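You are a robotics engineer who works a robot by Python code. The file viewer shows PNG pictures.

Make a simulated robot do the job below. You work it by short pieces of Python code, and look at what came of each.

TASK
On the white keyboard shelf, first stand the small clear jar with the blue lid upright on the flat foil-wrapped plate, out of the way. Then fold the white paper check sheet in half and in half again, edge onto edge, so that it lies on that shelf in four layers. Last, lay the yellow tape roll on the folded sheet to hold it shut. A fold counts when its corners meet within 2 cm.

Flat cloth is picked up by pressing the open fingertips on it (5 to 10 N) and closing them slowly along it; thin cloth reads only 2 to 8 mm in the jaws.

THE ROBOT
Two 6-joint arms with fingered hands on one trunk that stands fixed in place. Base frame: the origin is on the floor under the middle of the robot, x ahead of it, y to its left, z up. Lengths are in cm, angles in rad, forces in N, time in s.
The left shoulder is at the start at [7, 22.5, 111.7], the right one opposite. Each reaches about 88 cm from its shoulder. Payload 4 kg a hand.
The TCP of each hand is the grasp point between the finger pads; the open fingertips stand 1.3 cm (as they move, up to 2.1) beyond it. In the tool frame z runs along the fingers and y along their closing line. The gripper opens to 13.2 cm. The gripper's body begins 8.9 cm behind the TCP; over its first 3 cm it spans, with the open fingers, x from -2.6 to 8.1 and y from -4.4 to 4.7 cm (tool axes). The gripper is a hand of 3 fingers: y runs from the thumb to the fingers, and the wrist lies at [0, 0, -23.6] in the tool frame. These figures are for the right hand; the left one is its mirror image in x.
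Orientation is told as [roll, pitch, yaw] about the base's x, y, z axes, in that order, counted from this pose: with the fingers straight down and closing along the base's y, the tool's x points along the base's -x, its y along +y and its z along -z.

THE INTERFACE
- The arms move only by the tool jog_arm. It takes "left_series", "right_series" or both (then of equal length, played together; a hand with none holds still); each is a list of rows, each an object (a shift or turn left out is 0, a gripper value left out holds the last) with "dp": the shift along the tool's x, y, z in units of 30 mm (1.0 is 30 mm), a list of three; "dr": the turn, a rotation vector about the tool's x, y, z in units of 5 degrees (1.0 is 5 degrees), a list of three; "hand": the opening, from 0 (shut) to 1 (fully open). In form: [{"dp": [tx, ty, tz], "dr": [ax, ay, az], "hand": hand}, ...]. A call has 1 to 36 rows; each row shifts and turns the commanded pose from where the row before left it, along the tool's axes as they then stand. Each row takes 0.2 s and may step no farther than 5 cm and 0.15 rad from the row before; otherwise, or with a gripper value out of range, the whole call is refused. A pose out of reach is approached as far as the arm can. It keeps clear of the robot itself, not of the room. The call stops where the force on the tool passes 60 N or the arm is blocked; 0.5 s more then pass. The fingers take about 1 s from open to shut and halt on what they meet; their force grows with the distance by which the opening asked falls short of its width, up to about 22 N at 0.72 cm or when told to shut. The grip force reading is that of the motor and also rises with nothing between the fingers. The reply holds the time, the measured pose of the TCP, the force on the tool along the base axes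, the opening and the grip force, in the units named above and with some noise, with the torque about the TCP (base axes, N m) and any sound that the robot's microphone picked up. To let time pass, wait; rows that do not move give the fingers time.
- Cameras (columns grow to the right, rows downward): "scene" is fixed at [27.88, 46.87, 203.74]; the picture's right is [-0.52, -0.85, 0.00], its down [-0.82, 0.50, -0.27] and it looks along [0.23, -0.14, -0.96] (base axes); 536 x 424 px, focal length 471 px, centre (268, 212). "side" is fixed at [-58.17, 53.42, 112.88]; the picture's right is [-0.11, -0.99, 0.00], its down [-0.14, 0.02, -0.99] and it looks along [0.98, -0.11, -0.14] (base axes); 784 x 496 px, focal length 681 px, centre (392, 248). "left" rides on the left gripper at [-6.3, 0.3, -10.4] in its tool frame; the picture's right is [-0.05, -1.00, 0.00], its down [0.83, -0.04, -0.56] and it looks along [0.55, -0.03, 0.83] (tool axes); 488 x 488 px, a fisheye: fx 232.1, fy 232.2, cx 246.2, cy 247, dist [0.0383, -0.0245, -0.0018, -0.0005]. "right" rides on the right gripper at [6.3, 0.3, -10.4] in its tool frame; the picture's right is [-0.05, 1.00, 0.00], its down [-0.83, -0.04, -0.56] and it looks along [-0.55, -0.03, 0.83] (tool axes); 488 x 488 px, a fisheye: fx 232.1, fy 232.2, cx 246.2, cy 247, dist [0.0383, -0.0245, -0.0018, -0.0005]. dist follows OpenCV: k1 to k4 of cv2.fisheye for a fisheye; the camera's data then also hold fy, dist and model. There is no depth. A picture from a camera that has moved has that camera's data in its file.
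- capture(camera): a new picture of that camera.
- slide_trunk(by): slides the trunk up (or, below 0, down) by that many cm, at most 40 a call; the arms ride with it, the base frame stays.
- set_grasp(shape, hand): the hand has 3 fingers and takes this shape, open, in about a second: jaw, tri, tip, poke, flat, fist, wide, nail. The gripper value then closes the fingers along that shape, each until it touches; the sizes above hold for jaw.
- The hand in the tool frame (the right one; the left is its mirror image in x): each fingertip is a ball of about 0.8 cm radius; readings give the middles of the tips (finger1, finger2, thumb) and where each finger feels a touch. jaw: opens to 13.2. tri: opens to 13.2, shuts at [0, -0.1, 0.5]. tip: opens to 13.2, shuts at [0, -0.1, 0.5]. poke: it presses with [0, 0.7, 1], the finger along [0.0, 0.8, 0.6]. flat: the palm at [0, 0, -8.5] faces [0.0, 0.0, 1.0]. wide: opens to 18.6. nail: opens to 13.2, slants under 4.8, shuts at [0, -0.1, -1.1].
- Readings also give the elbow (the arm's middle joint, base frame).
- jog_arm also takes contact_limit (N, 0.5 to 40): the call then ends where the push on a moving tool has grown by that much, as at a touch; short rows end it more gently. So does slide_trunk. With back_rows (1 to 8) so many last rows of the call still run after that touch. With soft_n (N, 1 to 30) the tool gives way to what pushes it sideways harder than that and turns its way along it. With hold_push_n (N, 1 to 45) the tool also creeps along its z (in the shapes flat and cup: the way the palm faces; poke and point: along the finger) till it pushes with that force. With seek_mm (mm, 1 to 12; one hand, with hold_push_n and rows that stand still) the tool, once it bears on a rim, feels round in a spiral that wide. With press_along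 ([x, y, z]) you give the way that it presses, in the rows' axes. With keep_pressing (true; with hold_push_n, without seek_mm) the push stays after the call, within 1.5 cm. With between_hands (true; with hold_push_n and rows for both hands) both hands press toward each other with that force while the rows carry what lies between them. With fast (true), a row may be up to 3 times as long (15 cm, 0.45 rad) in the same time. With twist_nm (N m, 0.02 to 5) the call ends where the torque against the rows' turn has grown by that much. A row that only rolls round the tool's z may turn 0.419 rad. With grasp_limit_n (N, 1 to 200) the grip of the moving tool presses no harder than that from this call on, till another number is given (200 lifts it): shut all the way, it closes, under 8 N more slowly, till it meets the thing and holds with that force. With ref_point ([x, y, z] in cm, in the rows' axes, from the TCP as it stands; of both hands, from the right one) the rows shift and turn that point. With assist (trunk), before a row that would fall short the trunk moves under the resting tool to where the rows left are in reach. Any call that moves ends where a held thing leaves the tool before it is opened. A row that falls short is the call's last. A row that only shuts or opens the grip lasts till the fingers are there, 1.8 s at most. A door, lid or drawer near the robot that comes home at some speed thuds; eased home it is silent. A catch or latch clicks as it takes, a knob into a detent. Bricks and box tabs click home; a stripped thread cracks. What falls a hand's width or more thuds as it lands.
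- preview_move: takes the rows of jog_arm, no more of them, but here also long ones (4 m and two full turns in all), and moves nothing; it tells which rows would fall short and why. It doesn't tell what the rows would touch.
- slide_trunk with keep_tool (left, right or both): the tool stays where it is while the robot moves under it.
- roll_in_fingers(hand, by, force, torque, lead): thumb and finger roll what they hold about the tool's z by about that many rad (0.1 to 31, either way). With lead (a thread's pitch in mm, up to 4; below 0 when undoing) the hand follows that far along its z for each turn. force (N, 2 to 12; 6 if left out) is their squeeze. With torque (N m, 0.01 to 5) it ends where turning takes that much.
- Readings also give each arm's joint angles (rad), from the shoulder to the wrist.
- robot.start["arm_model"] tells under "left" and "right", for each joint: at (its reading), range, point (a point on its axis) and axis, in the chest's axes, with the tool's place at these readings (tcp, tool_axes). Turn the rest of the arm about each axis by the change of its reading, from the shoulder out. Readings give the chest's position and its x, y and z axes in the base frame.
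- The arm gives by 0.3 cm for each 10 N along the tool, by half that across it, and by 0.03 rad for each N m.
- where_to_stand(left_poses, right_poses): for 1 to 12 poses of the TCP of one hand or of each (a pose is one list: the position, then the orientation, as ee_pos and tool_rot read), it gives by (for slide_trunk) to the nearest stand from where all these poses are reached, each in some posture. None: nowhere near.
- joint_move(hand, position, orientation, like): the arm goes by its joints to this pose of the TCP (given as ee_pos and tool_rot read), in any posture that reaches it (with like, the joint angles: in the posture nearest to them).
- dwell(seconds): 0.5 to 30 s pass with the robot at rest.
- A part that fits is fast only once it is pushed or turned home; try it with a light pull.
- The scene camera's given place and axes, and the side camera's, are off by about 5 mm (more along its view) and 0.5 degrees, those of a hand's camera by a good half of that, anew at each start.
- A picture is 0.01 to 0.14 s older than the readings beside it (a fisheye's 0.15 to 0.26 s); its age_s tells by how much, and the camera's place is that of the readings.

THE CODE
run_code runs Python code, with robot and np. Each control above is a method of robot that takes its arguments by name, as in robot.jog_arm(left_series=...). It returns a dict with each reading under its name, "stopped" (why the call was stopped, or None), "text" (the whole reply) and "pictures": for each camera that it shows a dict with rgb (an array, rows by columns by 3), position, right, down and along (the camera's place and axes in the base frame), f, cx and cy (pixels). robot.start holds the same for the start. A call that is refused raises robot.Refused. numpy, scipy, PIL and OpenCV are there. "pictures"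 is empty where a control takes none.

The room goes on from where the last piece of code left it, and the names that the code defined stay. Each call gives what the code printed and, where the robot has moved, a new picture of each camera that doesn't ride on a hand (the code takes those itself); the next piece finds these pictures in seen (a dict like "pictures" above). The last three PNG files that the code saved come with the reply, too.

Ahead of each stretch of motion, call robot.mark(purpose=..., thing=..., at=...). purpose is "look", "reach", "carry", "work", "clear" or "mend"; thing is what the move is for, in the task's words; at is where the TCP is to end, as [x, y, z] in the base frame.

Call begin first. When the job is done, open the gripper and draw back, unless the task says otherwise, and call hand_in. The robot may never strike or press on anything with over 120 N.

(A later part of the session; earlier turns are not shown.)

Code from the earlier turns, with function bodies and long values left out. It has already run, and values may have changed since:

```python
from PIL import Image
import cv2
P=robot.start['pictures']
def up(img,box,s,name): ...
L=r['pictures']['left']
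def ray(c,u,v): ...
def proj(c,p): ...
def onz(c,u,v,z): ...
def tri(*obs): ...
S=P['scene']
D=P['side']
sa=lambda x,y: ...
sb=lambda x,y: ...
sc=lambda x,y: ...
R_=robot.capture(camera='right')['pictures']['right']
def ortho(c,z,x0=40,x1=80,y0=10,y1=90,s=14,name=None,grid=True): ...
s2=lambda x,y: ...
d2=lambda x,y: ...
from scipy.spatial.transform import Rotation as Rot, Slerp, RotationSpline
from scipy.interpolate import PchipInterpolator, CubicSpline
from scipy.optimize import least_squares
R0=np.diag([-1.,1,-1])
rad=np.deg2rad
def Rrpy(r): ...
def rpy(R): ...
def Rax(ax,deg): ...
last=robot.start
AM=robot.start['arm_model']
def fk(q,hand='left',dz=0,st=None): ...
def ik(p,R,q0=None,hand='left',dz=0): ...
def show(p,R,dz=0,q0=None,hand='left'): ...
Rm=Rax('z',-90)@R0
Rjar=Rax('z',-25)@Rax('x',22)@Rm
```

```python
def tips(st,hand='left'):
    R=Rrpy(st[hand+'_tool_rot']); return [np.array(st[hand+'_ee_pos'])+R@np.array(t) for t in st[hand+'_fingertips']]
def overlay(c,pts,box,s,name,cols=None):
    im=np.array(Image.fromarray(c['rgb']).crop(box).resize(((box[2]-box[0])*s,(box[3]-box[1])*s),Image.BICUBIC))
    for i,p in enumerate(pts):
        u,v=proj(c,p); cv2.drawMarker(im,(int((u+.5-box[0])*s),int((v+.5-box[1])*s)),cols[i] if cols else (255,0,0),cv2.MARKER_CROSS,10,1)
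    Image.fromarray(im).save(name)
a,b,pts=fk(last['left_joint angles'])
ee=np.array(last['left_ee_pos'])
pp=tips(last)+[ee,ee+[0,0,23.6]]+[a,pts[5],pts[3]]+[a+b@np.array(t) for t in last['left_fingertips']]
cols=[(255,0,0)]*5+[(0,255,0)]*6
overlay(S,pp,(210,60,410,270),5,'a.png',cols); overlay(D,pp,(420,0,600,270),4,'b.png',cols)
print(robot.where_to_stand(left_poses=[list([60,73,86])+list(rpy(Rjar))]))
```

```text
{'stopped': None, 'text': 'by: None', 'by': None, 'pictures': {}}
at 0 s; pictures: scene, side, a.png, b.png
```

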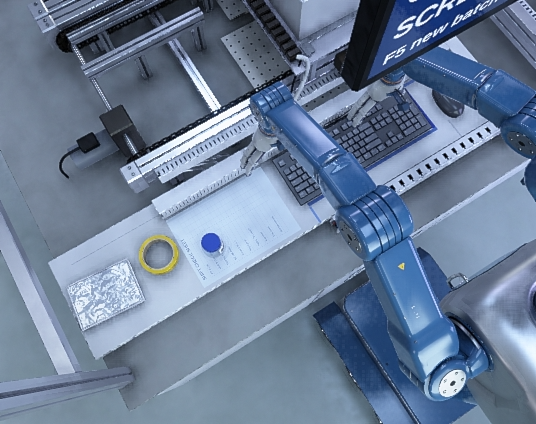

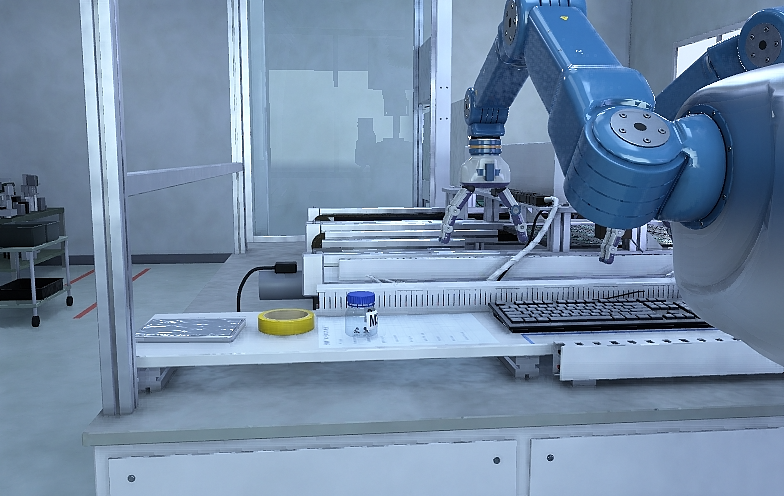

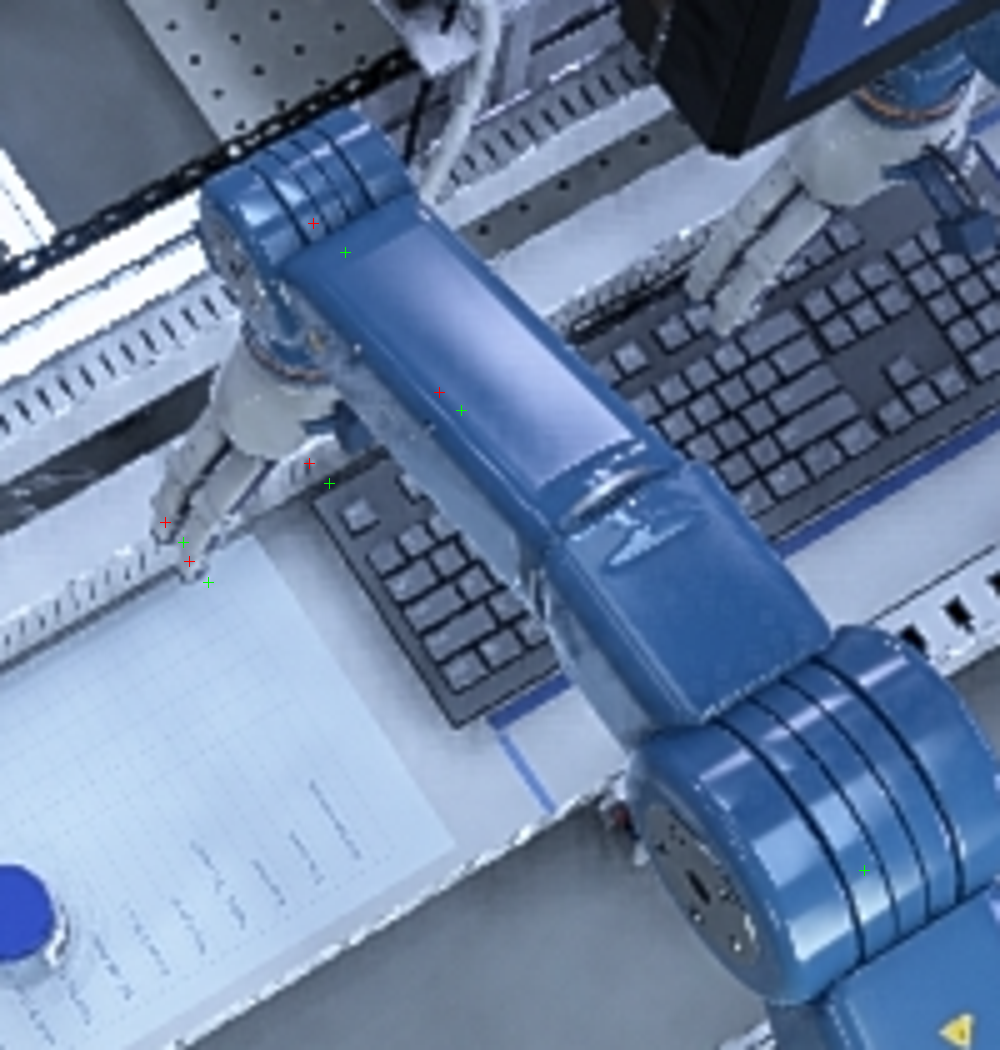

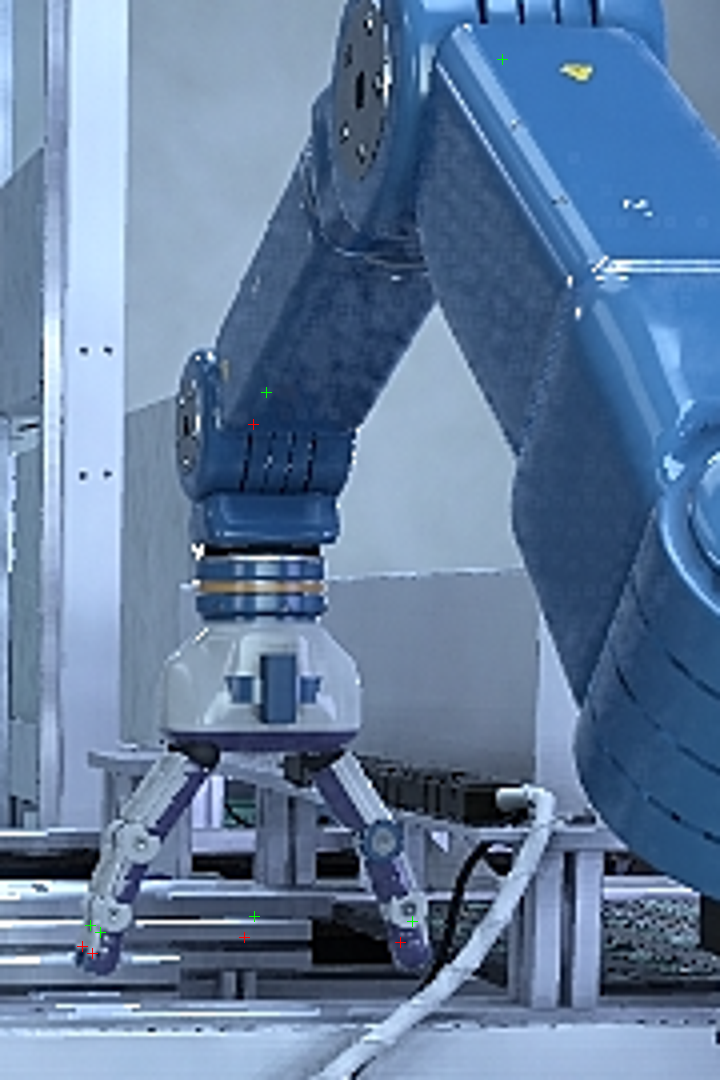

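```python
TILT=Rot.from_rotvec([0,0.0192,0]).as_matrix()
C0=np.array(robot.start['chest axes']).T; c0=np.array(robot.start['chest position'])
def rotm(a,t):
    K=np.array([[0,-a[2],a[1]],[a[2],0,-a[0]],[-a[1],a[0],0]]); return np.eye(3)+np.sin(t)*K+(1-np.cos(t))*K@K
def fk(q,hand='left',dz=0):
    m=AM[hand]; R=np.eye(3); t=np.zeros(3); pts=[]
    for i in range(7):
        p=np.array(m['point'][i]); a=np.array(m['axis'][i]); pts.append(R@p+t)
        if np.linalg.norm(a)<.5: continue
        Ri=rotm(a/np.linalg.norm(a),q[i]-m['at'][i])
        t=t+R@(p-Ri@p); R=R@Ri
    T=lambda p: TILT@(C0@(p+[0,0,dz])+c0)
    return T(R@np.array(m['tcp'])+t), TILT@C0@R@np.array(m['tool_axes']).T, [T(p) for p in pts]
print(fk(last['left_joint angles'])[0],fk(last['right_joint angles'],'right')[0])
def ikall(p,R,dz=0,hand='left'):
    out=[]
    for q0 in ([2.2,.5,0,1.5,-.5,-.8,0],[2,1,0,2,-1.5,-.8,1],[1.5,1.2,0,2,-.5,-1.5,0],[2.2,1.5,0,2,1.5,.8,-2],[2.2,1.5,0,2,-1.5,.8,0],[2.,1.,0,2,2,1,2]):
        q,e=ik(np.array(p,float),R,q0,hand,dz)
        if e<.05 and not any(np.abs(q-o).max()<.05 for o in out): out.append(q)
    return out
for dz in (0,8,16):
  for y in (38.3,50):
    for tilt in (90,70,55,45,30,15):
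        print(dz,y,tilt,ikall((46,y,82),Rax('y',-tilt)@Rm,dz))
```

```text
[66.03 22.5  97.81] [64.31 -8.31 93.85]
0 38.3 90 [array([ 2.25,  2.03,  0.  ,  2.14, -1.52,  0.78, -0.75]), array([ 1.76,  1.11,  0.  ,  2.14,  2.05, -1.66,  2.63]), array([ 2.25,  2.03,  0.  ,  2.14,  1.63, -0.79,  2.39])]
0 38.3 70 []
0 38.3 55 []
0 38.3 45 []
0 38.3 30 []
0 38.3 15 [array([ 2.77,  1.23,  0.  ,  2.17, -1.74, -0.86,  0.78]), array([ 2.77,  1.23,  0.  ,  2.17,  1.4 ,  0.86, -2.36])]
0 50 90 []
0 50 70 []
0 50 55 []
0 50 45 []
0 50 30 []
0 50 15 []
8 38.3 90 [array([ 2.45,  2.48,  0.  ,  1.88, -2.14,  0.5 , -0.4 ]), array([ 1.39,  0.67,  0.  ,  1.88,  2.41, -2.01,  2.93]), array([ 2.45,  2.47,  0.  ,  1.88,  1.  , -0.5 ,  2.74])]
8 38.3 70 [array([ 1.77,  1.07,  0.  ,  2.13, -0.88,  1.36, -0.49]), array([ 2.31,  2.07,  0.  ,  2.13, -1.01,  0.52, -1.19]), array([ 2.31,  2.07,  0.  ,  2.13,  2.13, -0.52,  1.95])]
8 38.3 55 []
8 38.3 45 []
8 38.3 30 []
8 38.3 15 [array([ 2.39,  0.98,  0.  ,  2.09, -1.97, -0.48,  1.11]), array([ 2.39,  0.98,  0.  ,  2.09,  1.17,  0.48, -2.03])]
8 50 90 [array([ 2.42,  2.17,  0.  ,  1.63, -2.12,  0.71, -0.08])]
8 50 70 []
8 50 55 []
8 50 45 []
8 50 30 []
8 50 15 []
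16 38.3 90 []
16 38.3 70 [array([ 1.41,  0.66,  0.  ,  1.87, -0.65,  1.64, -0.18]), array([ 2.49,  2.49,  0.  ,  1.87, -1.4 ,  0.2 , -1.11]), array([ 2.49,  2.49,  0.  ,  1.87,  1.74, -0.2 ,  2.03])]
16 38.3 55 [array([ 1.66,  0.83,  0.  ,  2.01, -0.66,  1.22, -0.34]), array([ 2.49,  2.32,  0.  ,  2.01, -0.11,  0.4 , -2.21])]
16 38.3 45 [array([ 1.82,  0.91,  0.  ,  2.06, -0.55,  0.93, -0.48]), array([ 2.55,  2.23,  0.  ,  2.06,  0.24,  0.61, -2.44]), array([ 1.82,  0.91,  0.  ,  2.06,  2.6 , -0.93,  2.66])]
16 38.3 30 [array([ 1.99,  0.9 ,  0.  ,  2.05, -0.18,  0.57, -0.74])]
16 38.3 15 [array([ 2.05,  0.75,  0.  ,  1.95, -2.63, -0.27,  1.91]), array([ 2.05,  0.75,  0.  ,  1.95,  0.51,  0.27, -1.23])]
16 50 90 [array([ 1.05,  0.68,  0.  ,  1.3 , -0.61,  1.89,  0.18]), array([ 2.66,  2.46,  0.  ,  1.3 , -2.67,  0.73,  0.26]), array([ 2.66,  2.46,  0.  ,  1.3 ,  0.47, -0.73, -2.88])]
16 50 70 [array([ 1.44,  0.95,  0.  ,  1.62, -0.95,  1.4 , -0.04]), array([ 2.46,  2.19,  0.  ,  1.62, -2.07,  0.33, -0.12])]
16 50 55 [array([ 1.8 ,  1.23,  0.  ,  1.76, -1.06,  0.83, -0.24]), array([ 2.35,  1.91,  0.  ,  1.76, -1.01,  0.23, -0.93]), array([ 2.35,  1.91,  0.  ,  1.76,  2.14, -0.23,  2.22])]
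16 50 45 [array([ 2.08,  1.45,  0.  ,  1.81, -0.83,  0.4 , -0.65]), array([ 2.28,  1.7 ,  0.  ,  1.81, -0.39,  0.24, -1.32]), array([ 2.28,  1.69,  0.  ,  1.81,  2.75, -0.24,  1.83])]
16 50 30 [array([ 2.23,  1.4 ,  0.  ,  1.8 , -2.65, -0.24,  1.27]), array([ 2.23,  1.4 ,  0.  ,  1.8 ,  0.49,  0.24, -1.87])]
16 50 15 [array([ 2.13,  1.1 ,  0.  ,  1.71, -1.6 , -0.25,  0.52]), array([ 2.13,  1.09,  0.  ,  1.71,  1.54,  0.25, -2.62])]
at 0 s; pictures: none, as the robot has not moved
```

```python
def meas(st=None,hand='left'):
    st=st or last; return np.array(st[hand+'_ee_pos'],float),Rrpy(st[hand+'_tool_rot'])
cmd=[*meas(),1.0]
def rows_from(poses,p0=None,Rs=None):
    p=cmd[0].copy() if p0 is None else np.array(p0,float); R=cmd[1].copy() if Rs is None else Rs; rows=[]
    for (pn,Rn,h) in poses:
        r={'dp':(R.T@(np.array(pn)-p)/3).tolist(),'dr':(Rot.from_matrix(R.T@Rn).as_rotvec()/rad(5)).tolist()}
        if h is not None: r['hand']=float(np.clip(h,0,1))
        rows.append(r); p=np.array(pn,float); R=Rn
    return rows
def path(wps,v=3.5,w=0.125,start=None,n=None,ease=True):
    """wps: list of (p,R,hand); smooth path, eased, sampled in rows"""
    s=start or cmd
    ps=np.array([s[0]]+[np.array(a[0],float) for a in wps]); Rs=Rot.from_matrix([s[1]]+[a[1] for a in wps])
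    hs=[s[2]]; 
    for a in wps: hs.append(hs[-1] if a[2] is None else a[2])
    d=[max(np.linalg.norm(ps[i+1]-ps[i])/v,(Rs[i].inv()*Rs[i+1]).magnitude()/w,.3) for i in range(len(wps))]
    T=np.r_[0,np.cumsum(d)]
    fp=PchipInterpolator(T,ps); fr=Slerp(T,Rs); fh=PchipInterpolator(T,hs)
    N=n or int(np.ceil(T[-1]))+(2 if ease else 0)
    while True:
        wgt=np.ones(N)
        if ease and N>=4: wgt[0]=wgt[-1]=.35; wgt[1]=wgt[-2]=.75
        t=np.clip(np.cumsum(wgt)/wgt.sum()*T[-1],0,T[-1])
        out=[(fp(x),fr(x).as_matrix(),float(fh(x))) for x in t]
        rr=rows_from(out,s[0],s[1])
        if max(np.linalg.norm(r['dp'])*3 for r in rr)<4.9 and max(np.linalg.norm(r['dr'])*rad(5) for r in rr)<.147: return out
        N+=1
def check(poses,dz=0,q0=None,every=1):
    q=np.array(last['left_joint angles'] if q0 is None else q0)
    for i,(p,R,h) in enumerate(poses):
        qn,e=ik(p,R,q,'left',dz); pts=fk(qn,'left',dz)[2]
        if i%every==0 or e>.05 or i==len(poses)-1: print(i,p,'q',qn[[0,1,3,4,5,6]],'dq %.2f e %.2f'%(np.abs(qn-q).max(),e),'elb',pts[3].round(0),'wr',pts[5].round(0))
        q=qn
    return q
def brief(r):
    print('t',r['time'],'stopped',r['stopped'],'pos',r['left_ee_pos'],'rot',r['left_tool_rot'],'F',r['left_force'],'w',r['left_gripper_width'],'grip',r['left_grasp_force'],'q',r['left_joint angles'])
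def run(poses,verbose=False,nohand=False,**kw):
    global last,cmd
    for i in range(0,len(poses),36):
        ch=poses[i:i+36]
        rows=rows_from([(p,R,None if nohand else h) for p,R,h in ch])
        r=robot.jog_arm(left_series=rows,**kw); last=r
        h=cmd[2] if (nohand or ch[-1][2] is None) else ch[-1][2]
        if r['stopped'] or 'hold_push_n' in kw or 'soft_n' in kw: cmd=[*meas(r),h]
        else: cmd=[np.array(ch[-1][0],float),ch[-1][1],h]
        if verbose or r['stopped']: print(r['text'])
        else: brief(r)
        if r['stopped']: break
    return r
def prev(poses):
    r=robot.preview_move(left_series=rows_from(poses)); print(r['text'])
Rjar=Rax('z',-35)@Rax('x',28)@Rm
zj=Rjar[:,2]
jar=np.array([56.6,45.9,84.8])
pre=jar-10*zj
pa=path([((60,34,97),Slerp([0,1],Rot.from_matrix([cmd[1],Rjar]))(.6).as_matrix(),.85),(pre,Rjar,.72)])
print(len(pa)); q=check(pa,every=2)
rest=[(jar,Rjar,None),(jar+[0,0,6],Rjar,None),(np.array([59,72.8,91.]),Rjar,None),(np.array([59,72.8,86.]),Rjar,None)]
check(rest,q0=q)
prev(pa+rest)
```

```text
20
0 [65.82 22.88 97.88] q [ 2.31  0.    1.11 -0.01 -1.2   1.53] dq 0.04 e 0.00 elb [ 35.  23. 131.] wr [ 66.  23. 122.]
2 [65.09 24.67 97.84] q [ 2.32  0.01  1.13 -0.08 -1.2   1.34] dq 0.11 e 0.00 elb [ 35.  23. 131.] wr [ 66.  23. 121.]
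4 [64.12 26.75 97.74] q [ 2.35  0.03  1.18 -0.16 -1.18  1.13] dq 0.10 e 0.00 elb [ 35.  23. 131.] wr [ 65.  24. 121.]
6 [63.02 28.85 97.58] q [ 2.39  0.04  1.26 -0.25 -1.13  0.93] dq 0.10 e 0.00 elb [ 34.  24. 132.] wr [ 64.  24. 121.]
8 [61.82 30.97 97.37] q [ 2.43  0.06  1.37 -0.35 -1.06  0.75] dq 0.09 e 0.00 elb [ 33.  24. 134.] wr [ 62.  25. 120.]
10 [60.54 33.12 97.12] q [ 2.49  0.09  1.48 -0.46 -0.98  0.58] dq 0.08 e 0.00 elb [ 32.  25. 135.] wr [ 60.  26. 120.]
12 [59.17 35.28 96.74] q [ 2.54  0.13  1.61 -0.6  -0.88  0.44] dq 0.08 e 0.00 elb [ 30.  27. 136.] wr [ 57.  27. 119.]
14 [57.6  37.47 95.97] q [ 2.6   0.21  1.74 -0.8  -0.79  0.33] dq 0.10 e 0.00 elb [ 29.  29. 137.] wr [ 54.  29. 118.]
16 [55.86 39.7  94.9 ] q [ 2.65  0.32  1.87 -1.06 -0.73  0.27] dq 0.14 e 0.00 elb [ 27.  33. 137.] wr [ 51.  31. 116.]
18 [54.24 41.66 93.85] q [ 2.7   0.46  1.97 -1.33 -0.73  0.23] dq 0.12 e 0.00 elb [ 25.  37. 136.] wr [ 48.  33. 115.]
19 [53.91 42.05 93.63] q [ 2.71  0.5   1.99 -1.39 -0.74  0.21] dq 0.06 e 0.00 elb [ 24.  38. 136.] wr [ 48.  33. 115.]
0 [56.6 45.9 84.8] q [ 2.43  0.56  1.83 -1.58 -0.62  0.32] dq 0.28 e 0.00 elb [ 30.  40. 130.] wr [ 50.  37. 106.]
1 [56.6 45.9 90.8] q [ 2.59  0.57  1.85 -1.43 -0.71  0.14] dq 0.18 e 0.00 elb [ 26.  40. 133.] wr [ 50.  37. 112.]
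2 [59.  72.8 91. ] q [ 2.26  0.88  0.93 -0.85 -0.74 -0.95] dq 1.10 e 0.00 elb [ 27.  47. 122.] wr [ 53.  64. 112.]
3 [59.  72.8 86. ] q [ 2.13  0.87  0.92 -0.78 -0.64 -0.96] dq 0.13 e 0.00 elb [ 29.  47. 120.] wr [ 53.  64. 107.]
every row is in reach
left fingertips at the last pose, as now bent (base frame): [[64.5, 67.8, 85.0], [65.7, 69.6, 86.2], [52.9, 77.2, 85.6]]
at 0 s; pictures: scene, side
```

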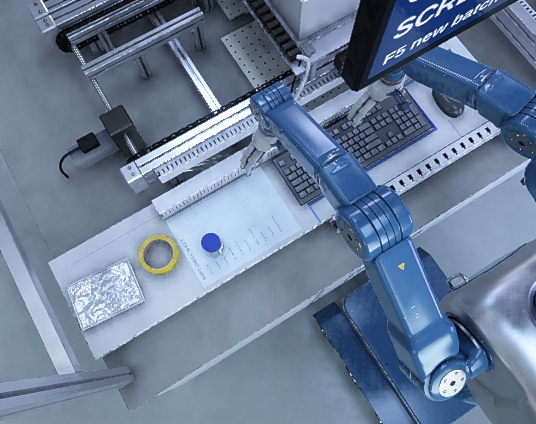

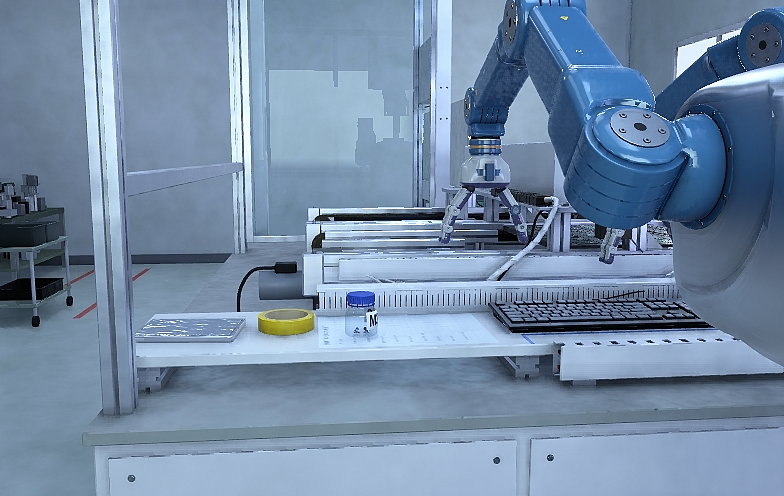

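```python
robot.mark(purpose='reach',thing='small clear jar with the blue lid',at=jar.tolist())
r=run(pa,verbose=True)
L1=robot.capture(camera='left')['pictures']['left']
overlay(L1,[(56.6,45.9,89.0),(56.6,45.9,81.9),(48.85,53.2,81.9),(69.85,53.2,81.9),(62.1,58.9,84.46),(65.5,66.4,83),(53.8,67.7,83)]+tips(last),(0,0,488,488),2,'c.png')
```

```text
time: 5.3
left_ee_pos: [53.65, 42.14, 93.56]
left_tool_rot: [0.003, 0.491, -2.179]
left_force: [0.6, -0.5, 0.7]
left_moment: [0.04, -0.02, 0.05]
left_gripper_width: 9.27
left_grasp_force: 0.1
left_shape: jaw
left_fingertips: [[-1.2, 5.48, 0.51], [1.21, 5.52, 0.5], [0.02, -5.57, 0.46]]
left_joint angles: [2.71, 0.497, 0.0, 1.997, -1.4, -0.735, 0.223]
left_elbow: [21.65, 38.05, 136.36]
right_ee_pos: [64.29, -8.3, 93.89]
right_tool_rot: [-0.006, -0.001, -0.013]
right_force: [-0.1, 0.5, 0.0]
right_moment: [-0.02, -0.01, 0.01]
right_gripper_width: 13.2
right_grasp_force: 0.0
right_shape: jaw
right_fingertips: [[1.19, 7.37, 0.55], [-1.25, 7.39, 0.52], [-0.05, -7.51, 0.43]]
right_joint angles: [2.279, -0.3, 0.0, 1.131, 0.204, -1.117, -1.415]
right_elbow: [32.36, -12.77, 129.66]
left joints allow a turn about the tool's z of: [3.142, -2.793]
trunk travel left (down, up): [-65.0, 19.0]
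chest position: [2.24, 0.02, 111.62]
chest axes: [[0.9998, 0.0, -0.0191], [0.0, 1.0, -0.0002], [0.0191, 0.0002, 0.9998]]
at 5 s; pictures: scene, side, c.png
```

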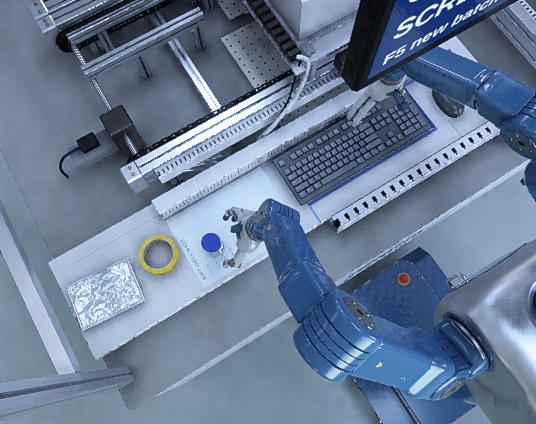

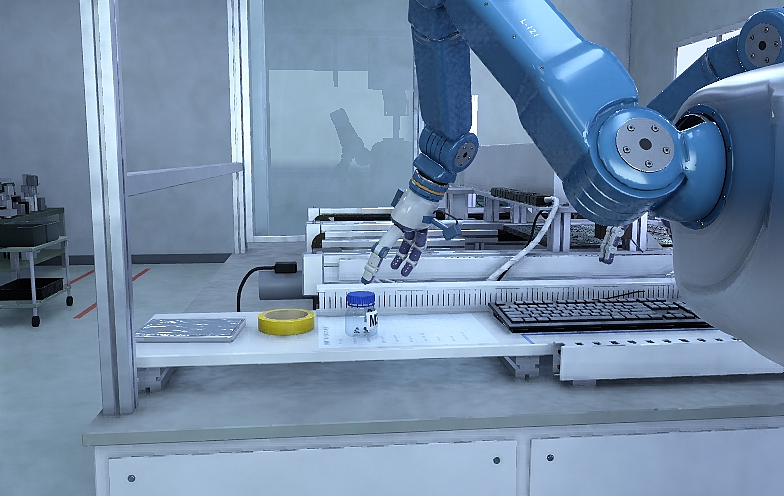

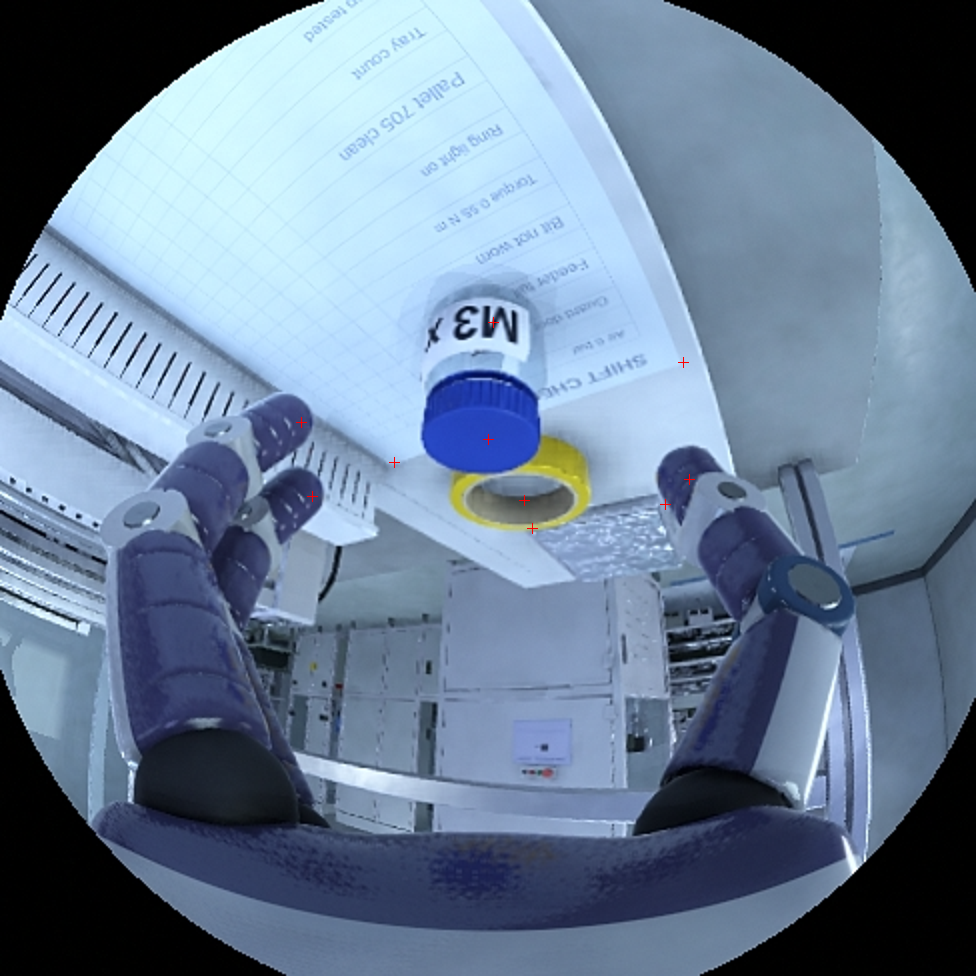

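```python
print(tri(sa(684,449),sb(753,101),(L1,481/2-.5,432/2-.5)))
r=run(path([(jar+[0.1,-0.1,0],Rjar,.68)],v=2.5))
r=run([(cmd[0],cmd[1],0.)],grasp_limit_n=10,verbose=True)
L2=robot.capture(camera='left')['pictures']['left']
overlay(L2,tips(last),(0,0,488,488),2,'c.png')
D2=robot.capture(camera='side')['pictures']['side']
overlay(D2,tips(last),(280,220,480,380),5,'b.png')
```

```text
(array([56.76, 45.78, 88.85]), [0.23, 0.16, 0.21])
t 7.5 stopped None pos [56.61, 45.77, 84.84] rot [0.003, 0.491, -2.179] F [0.3, 0.4, -0.8] w 8.89 grip 0.0 q [2.431, 0.552, 0.0, 1.829, -1.58, -0.614, 0.33]
time: 9.6
left_ee_pos: [56.6, 45.78, 84.82]
left_tool_rot: [0.003, 0.491, -2.179]
left_force: [-0.6, 0.0, 0.4]
left_mean force: [0.13, -0.16, -0.05]
left_moment: [-0.01, 0.0, 0.03]
left_gripper_width: 5.01
left_grasp_force: 10.1
left_shape: jaw
left_fingertips: [[-1.16, 3.17, 0.49], [1.22, 3.15, 0.5], [0.01, -3.62, 0.37]]
left_touch: [[-1.16, 2.54, 0.52], [0.99, 2.43, 0.36], [-0.18, -2.91, 0.28]]
left_joint angles: [2.431, 0.552, 0.0, 1.829, -1.58, -0.614, 0.33]
left_elbow: [26.96, 39.33, 130.76]
right_ee_pos: [64.3, -8.31, 93.88]
right_tool_rot: [-0.006, -0.001, -0.013]
right_force: [-0.2, 0.0, 0.3]
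right_mean force: [0.03, 0.08, 0.02]
right_moment: [0.03, 0.05, 0.01]
right_gripper_width: 13.2
right_grasp_force: 0.0
right_shape: jaw
right_fingertips: [[1.19, 7.37, 0.55], [-1.25, 7.39, 0.52], [-0.05, -7.51, 0.43]]
right_joint angles: [2.279, -0.3, 0.0, 1.131, 0.204, -1.117, -1.415]
right_elbow: [32.36, -12.77, 129.66]
left joints allow a turn about the tool's z of: [3.142, -2.618]
trunk travel left (down, up): [-65.0, 19.0]
chest position: [2.26, 0.01, 111.62]
chest axes: [[0.9998, 0.0, -0.0192], [0.0, 1.0, -0.0001], [0.0192, 0.0001, 0.9998]]
at 10 s; pictures: scene, side, c.png, b.png
```

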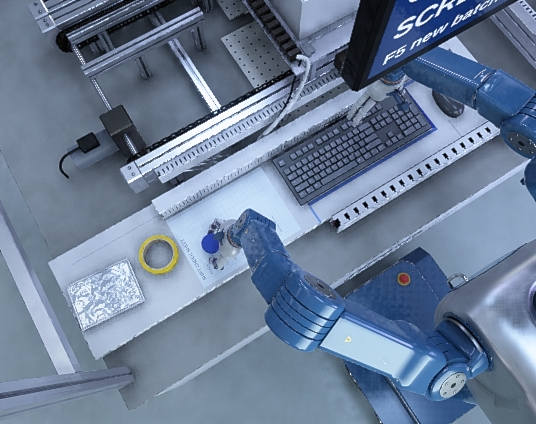

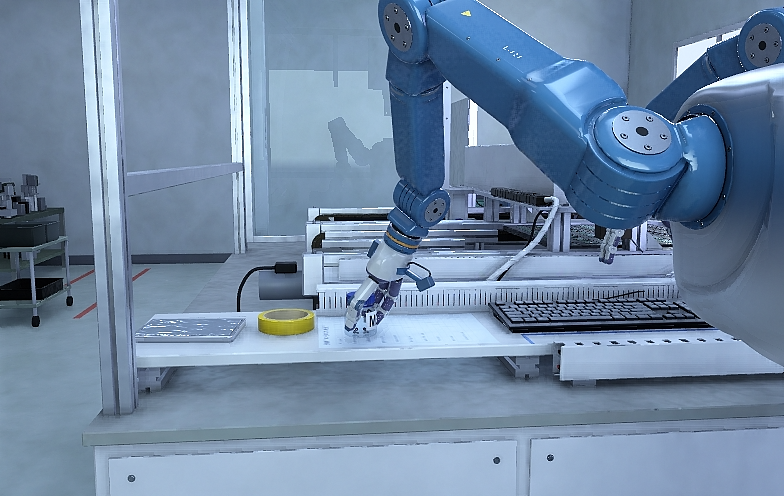

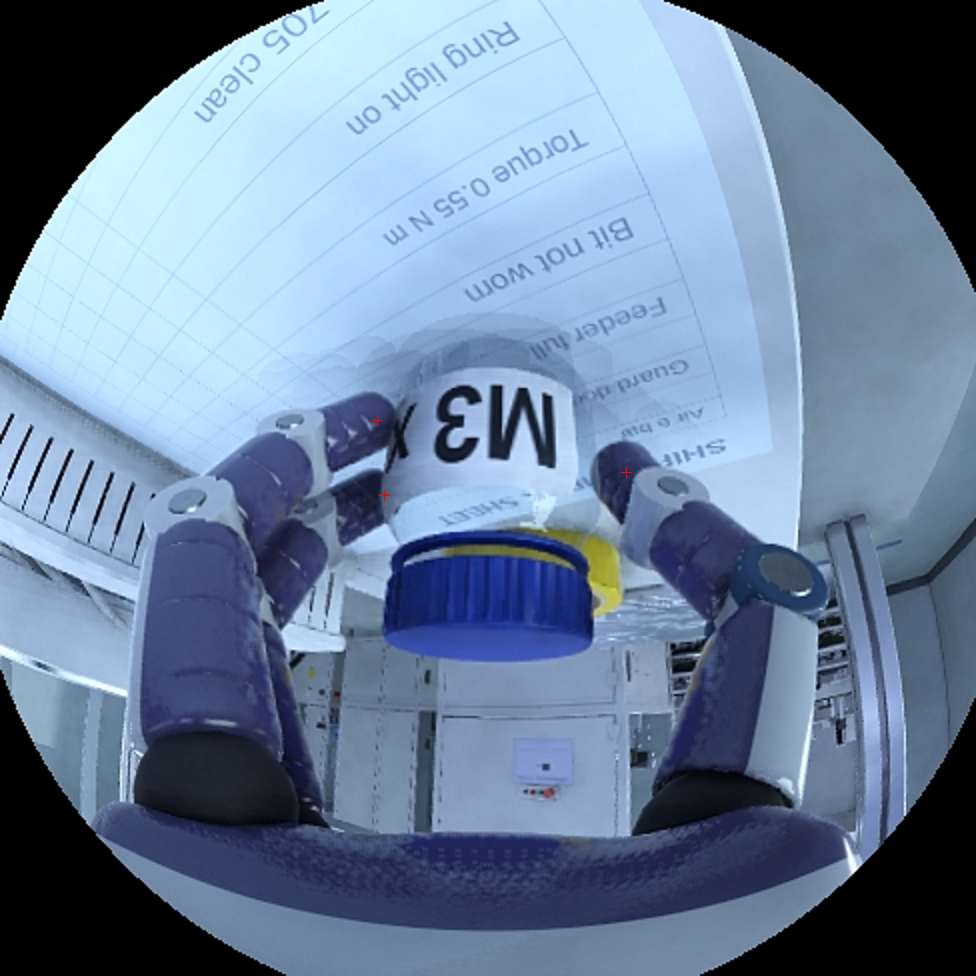

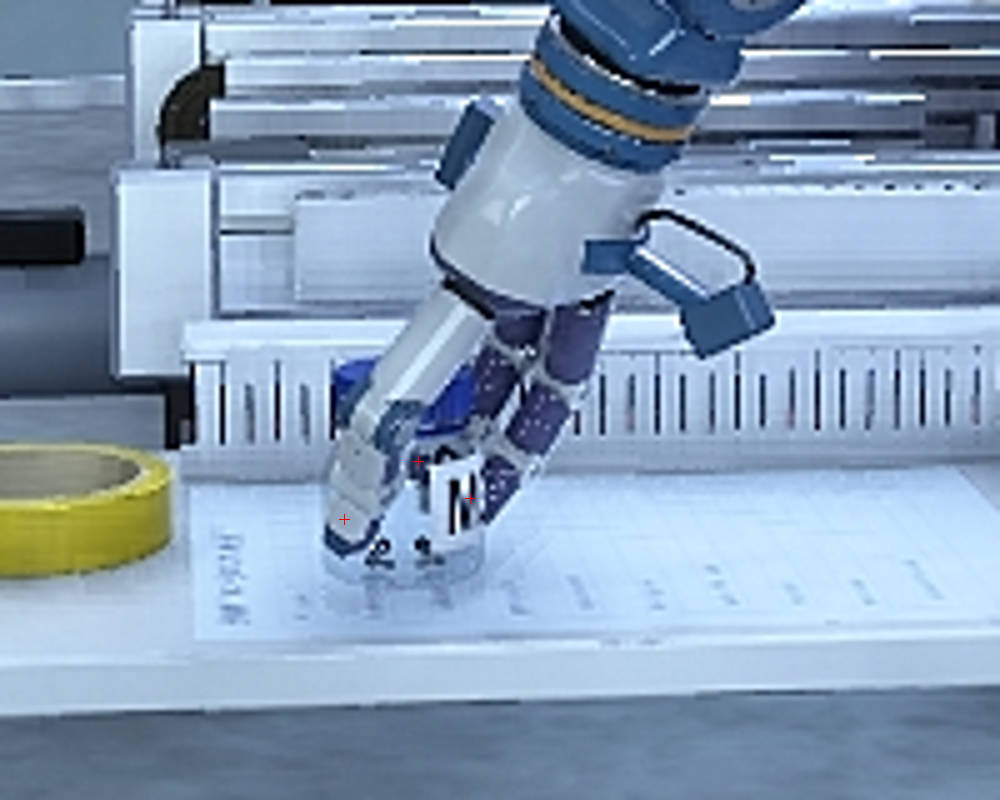

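```python
tgt=np.array([59.8,73.8,85.9])
robot.mark(purpose='carry',thing='small clear jar with the blue lid, onto the foil-wrapped plate',at=tgt.tolist())
pa=path([((56.8,47,89.3),Rjar,0.),((57.8,57,90.5),Rjar,0.),((59.5,71,89.6),Rjar,0.),(tgt+[0,0,1.3],Rjar,0.)],v=3.2)
r=run(pa)
L2=robot.capture(camera='left')['pictures']['left']
overlay(L2,tips(last),(0,0,488,488),2,'c.png')
D2=robot.capture(camera='side')['pictures']['side']
overlay(D2,tips(last),(100,220,300,380),5,'b.png')
```

```text
t 12.7 stopped None pos [59.81, 73.86, 87.21] rot [0.005, 0.482, -2.179] F [0.6, -0.3, -0.1] w 4.88 grip 10.0 q [2.07, 0.843, 0.0, 0.791, -0.627, -0.7, -1.075]
at 13 s; pictures: scene, side, c.png, b.png
```

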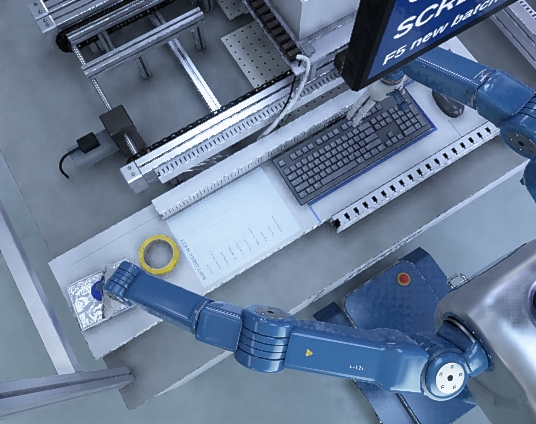

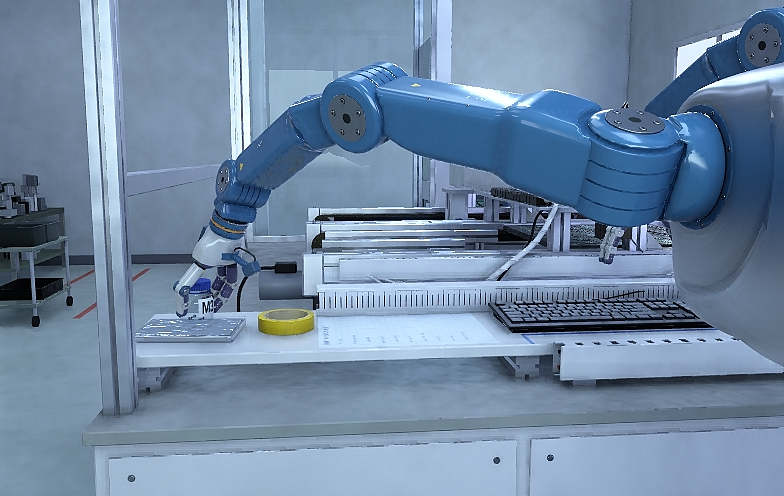

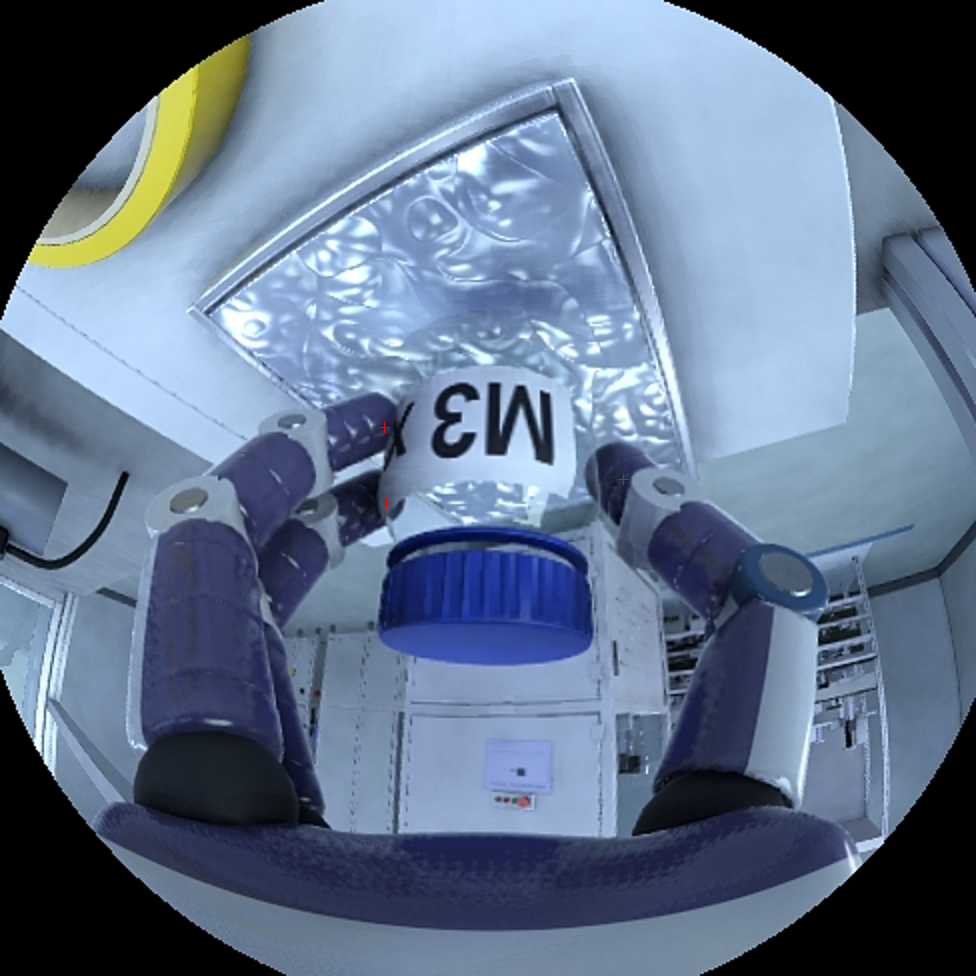

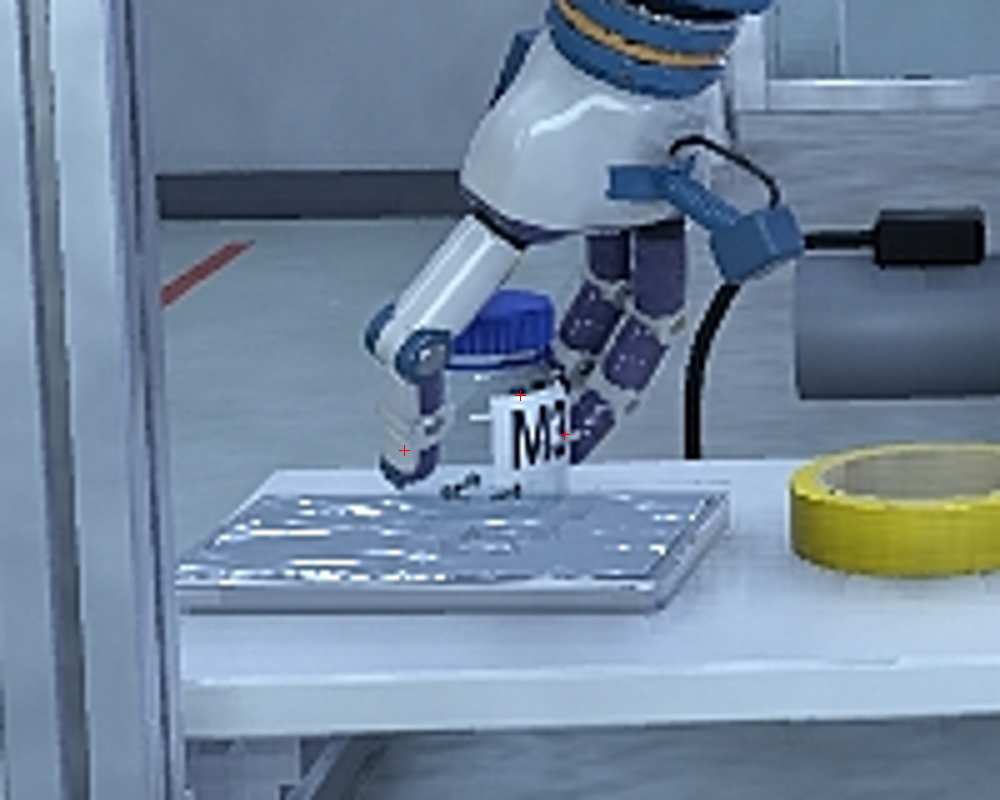

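```python
p=cmd[0].copy()
r=run([(p-[0,0,.3*(i+1)],Rjar,None) for i in range(7)],contact_limit=2.5)
```

```text
time: 14.4
left_ee_pos: [59.95, 73.68, 85.97]
left_tool_rot: [0.008, 0.482, -2.177]
left_force: [-0.2, 0.5, 0.9]
left_moment: [0.0, -0.02, -0.01]
left_gripper_width: 4.88
left_grasp_force: 10.5
left_shape: jaw
left_fingertips: [[-1.2, 3.03, 0.52], [1.22, 3.15, 0.5], [-0.02, -3.52, 0.37]]
left_touch: [[-1.05, 2.47, 0.56], [0.97, 2.54, 0.42], [-0.08, -2.94, 0.28]]
left_joint angles: [2.037, 0.84, 0.0, 0.784, -0.602, -0.679, -1.08]
left_elbow: [27.7, 46.32, 118.7]
right_ee_pos: [64.29, -8.33, 93.88]
right_tool_rot: [-0.006, -0.001, -0.013]
right_force: [0.1, -0.2, 0.0]
right_moment: [-0.03, -0.01, 0.03]
right_gripper_width: 13.2
right_grasp_force: 0.1
right_shape: jaw
right_fingertips: [[1.19, 7.37, 0.55], [-1.25, 7.39, 0.52], [-0.05, -7.51, 0.43]]
right_joint angles: [2.279, -0.3, 0.0, 1.131, 0.204, -1.117, -1.415]
right_elbow: [32.36, -12.77, 129.66]
left joints allow a turn about the tool's z of: [1.745, -4.014]
trunk travel left (down, up): [-65.0, 19.0]
chest position: [2.24, -0.01, 111.61]
chest axes: [[0.9998, 0.0, -0.0191], [0.0, 1.0, 0.0001], [0.0191, -0.0001, 0.9998]]
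stopped in row 6 (left hand): the force on the tool changed by as much as was asked; the commanded pose now lies on the row's line, as far along as the tool got
at 14 s; pictures: scene, side
```

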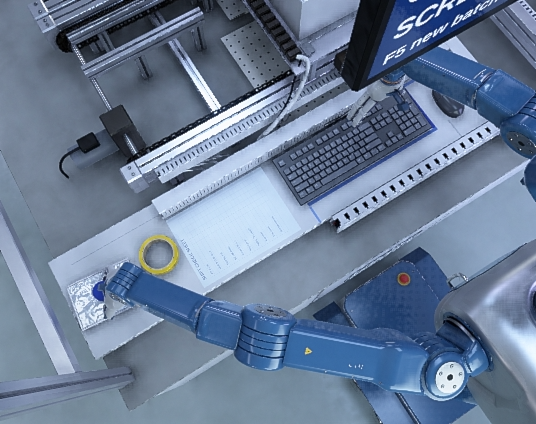

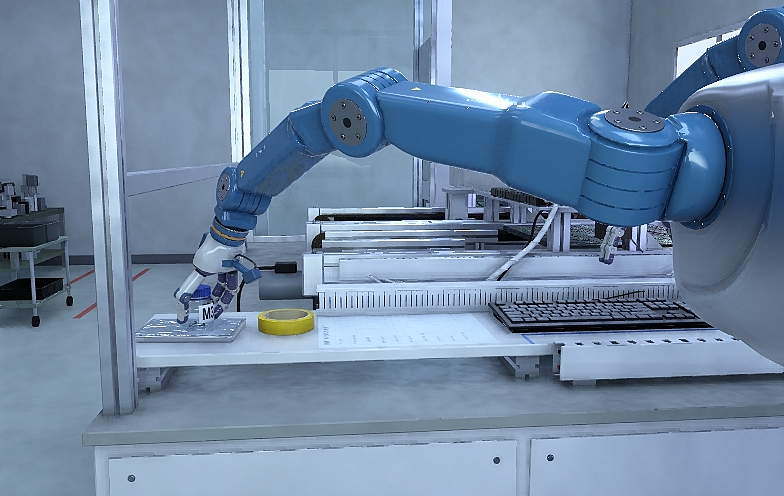

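```python
camT=dict(L1); camT.update(position=np.array([-6.3,.3,-10.4]),right=np.array([-.05,-1,0]),down=np.array([.83,-.04,-.56]),along=np.array([.55,-.03,.83]))
def onx(c,u,v,x):
    o,d=ray(c,u,v); return o+d*(x-o[0])/d[0]
for w,fp,tp in [(13.2,[(148,514),(188,432),(222,418)],[(793,577),(774,492),(745,472)]),(9.3,[(140,516),(218,430),(290,415)],[(815,585),(731,490),(684,470)]),(5.0,[(186,503),(288,421),(375,415)],[(785,575),(673,486),(618,467)])]:
    print(w,'finger',[onx(camT,u/2,v/2,x)[1:].round(1) for (u,v),x in zip(fp,(-2.2,-2.1,-1.2))],'thumb',[onx(camT,u/2,v/2,x)[1:].round(1) for (u,v),x in zip(tp,(-1,-.9,0))])
def Rp(tilt,az=0,beta=0,flip=False):
    R=Rax('z',az)@Rax('y',-tilt)@Rax('x',beta)@Rm
    return R@Rax('z',180) if flip else R
for dz in (0,8,12,16):
  for y,az in ((38.3,0),(38.3,15),(31,0),(26,25),(50,0)):
    for tilt in (45,35):
        print(dz,y,az,tilt,[q[[0,1,3,4,5,6]] for q in ikall((46.5,y,82),Rp(tilt,az),dz)])
ortho(seen['scene'],81.9,40,76,15,68,20,'a.png')
```

```text
13.2 finger [array([ 5.9, -5.3]), array([ 7.1, -2. ]), array([7.8, 0.7])] thumb [array([-5.8, -4.9]), array([-7.2, -1.6]), array([-8.,  1.])]
9.3 finger [array([ 6. , -5.3]), array([ 6.2, -1.9]), array([5.7, 0.9])] thumb [array([-6.3, -5.1]), array([-5.9, -1.6]), array([-5.7,  0.8])]
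5.0 finger [array([ 5.3, -4.9]), array([ 4.6, -1.5]), array([3.2, 0.9])] thumb [array([-5.7, -4.8]), array([-4.3, -1.6]), array([-3.6,  0.8])]
0 38.3 0 45 []
0 38.3 0 35 []
0 38.3 15 45 []
0 38.3 15 35 []
0 31 0 45 [array([ 2.6 ,  1.57,  2.51, -2.86, -0.96,  1.41]), array([ 2.6 ,  1.57,  2.51,  0.28,  0.96, -1.74])]
0 31 0 35 [array([ 2.59,  1.09,  2.46, -2.64, -0.77,  1.7 ]), array([ 2.58,  1.09,  2.46,  0.5 ,  0.77, -1.44])]
0 26 25 45 []
0 26 25 35 [array([ 2.43, -0.24,  2.46,  0.32,  0.59,  0.33])]
0 50 0 45 []
0 50 0 35 []
8 38.3 0 45 []
8 38.3 0 35 []
8 38.3 15 45 [array([ 2.15,  1.04,  2.3 , -0.1 ,  1.  , -0.77])]
8 38.3 15 35 [array([ 2.28,  1.06,  2.27,  0.22,  0.8 , -1.01])]
8 31 0 45 [array([ 2.06,  0.78,  2.35, -0.26,  1.02, -0.62])]
8 31 0 35 [array([ 2.18,  0.74,  2.33, -0.02,  0.77, -0.73])]
8 26 25 45 [array([ 2.  , -0.3 ,  2.35,  0.45,  1.04,  0.38])]
8 26 25 35 [array([ 2.11, -0.18,  2.33,  0.35,  0.79,  0.3 ])]
8 50 0 45 []
8 50 0 35 []
12 38.3 0 45 [array([ 2.05,  1.16,  2.15, -0.43,  0.77, -0.81]), array([ 2.49,  1.99,  2.15,  0.18,  0.64, -2.13]), array([ 2.05,  1.16,  2.15,  2.71, -0.77,  2.33])]
12 38.3 0 35 [array([ 2.17,  1.13,  2.15, -0.05,  0.59, -1.09])]
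12 38.3 15 45 [array([ 1.94,  0.81,  2.21, -0.19,  1.07, -0.46])]
12 38.3 15 35 [array([ 2.07,  0.85,  2.19,  0.02,  0.8 , -0.64])]
12 31 0 45 [array([ 1.89,  0.62,  2.25, -0.31,  1.11, -0.42]), array([ 2.65,  2.52,  2.25,  0.2 ,  0.92, -2.67]), array([ 1.89,  0.62,  2.25,  2.83, -1.11,  2.72])]
12 31 0 35 [array([ 2.01,  0.61,  2.24, -0.15,  0.83, -0.5 ])]
12 26 25 45 [array([ 1.86, -0.24,  2.25,  0.46,  1.11,  0.34])]
12 26 25 35 [array([ 1.97, -0.15,  2.25,  0.36,  0.86,  0.28])]
12 50 0 45 []
12 50 0 35 []
16 38.3 0 45 [array([ 1.82,  0.89,  2.05, -0.54,  0.92, -0.46]), array([ 2.57,  2.25,  2.05,  0.26,  0.62, -2.48]), array([ 1.82,  0.89,  2.05,  2.6 , -0.92,  2.68])]
16 38.3 0 35 [array([ 1.94,  0.9 ,  2.05, -0.33,  0.67, -0.62]), array([ 2.68,  2.24,  2.05, -2.64, -0.86,  0.5 ]), array([ 1.94,  0.9 ,  2.05,  2.82, -0.67,  2.52])]
16 38.3 15 45 [array([ 1.77,  0.65,  2.1 , -0.21,  1.12, -0.26]), array([ 2.65,  2.49,  2.1 ,  0.03,  0.87, -2.36])]
16 38.3 15 35 [array([ 1.9 ,  0.7 ,  2.09, -0.09,  0.84, -0.39])]
16 31 0 45 [array([ 1.74,  0.5 ,  2.14, -0.32,  1.16, -0.28]), array([ 1.74,  0.5 ,  2.14,  2.82, -1.16,  2.86])]
16 31 0 35 [array([ 1.86,  0.51,  2.14, -0.21,  0.89, -0.35])]
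16 26 25 45 [array([ 1.72, -0.2 ,  2.14,  0.46,  1.14,  0.3 ])]
16 26 25 35 [array([ 1.83, -0.13,  2.15,  0.37,  0.9 ,  0.26])]
16 50 0 45 [array([ 2.04,  1.38,  1.8 , -0.86,  0.44, -0.55]), array([ 2.35,  1.76,  1.8 , -0.12,  0.22, -1.65])]
16 50 0 35 [array([ 2.18,  1.41,  1.8 , -0.07,  0.24, -1.34]), array([ 2.44,  1.73,  1.8 , -2.4 , -0.36,  0.7 ]), array([ 2.44,  1.73,  1.8 ,  0.74,  0.36, -2.44])]
at 14 s; pictures: a.png
```

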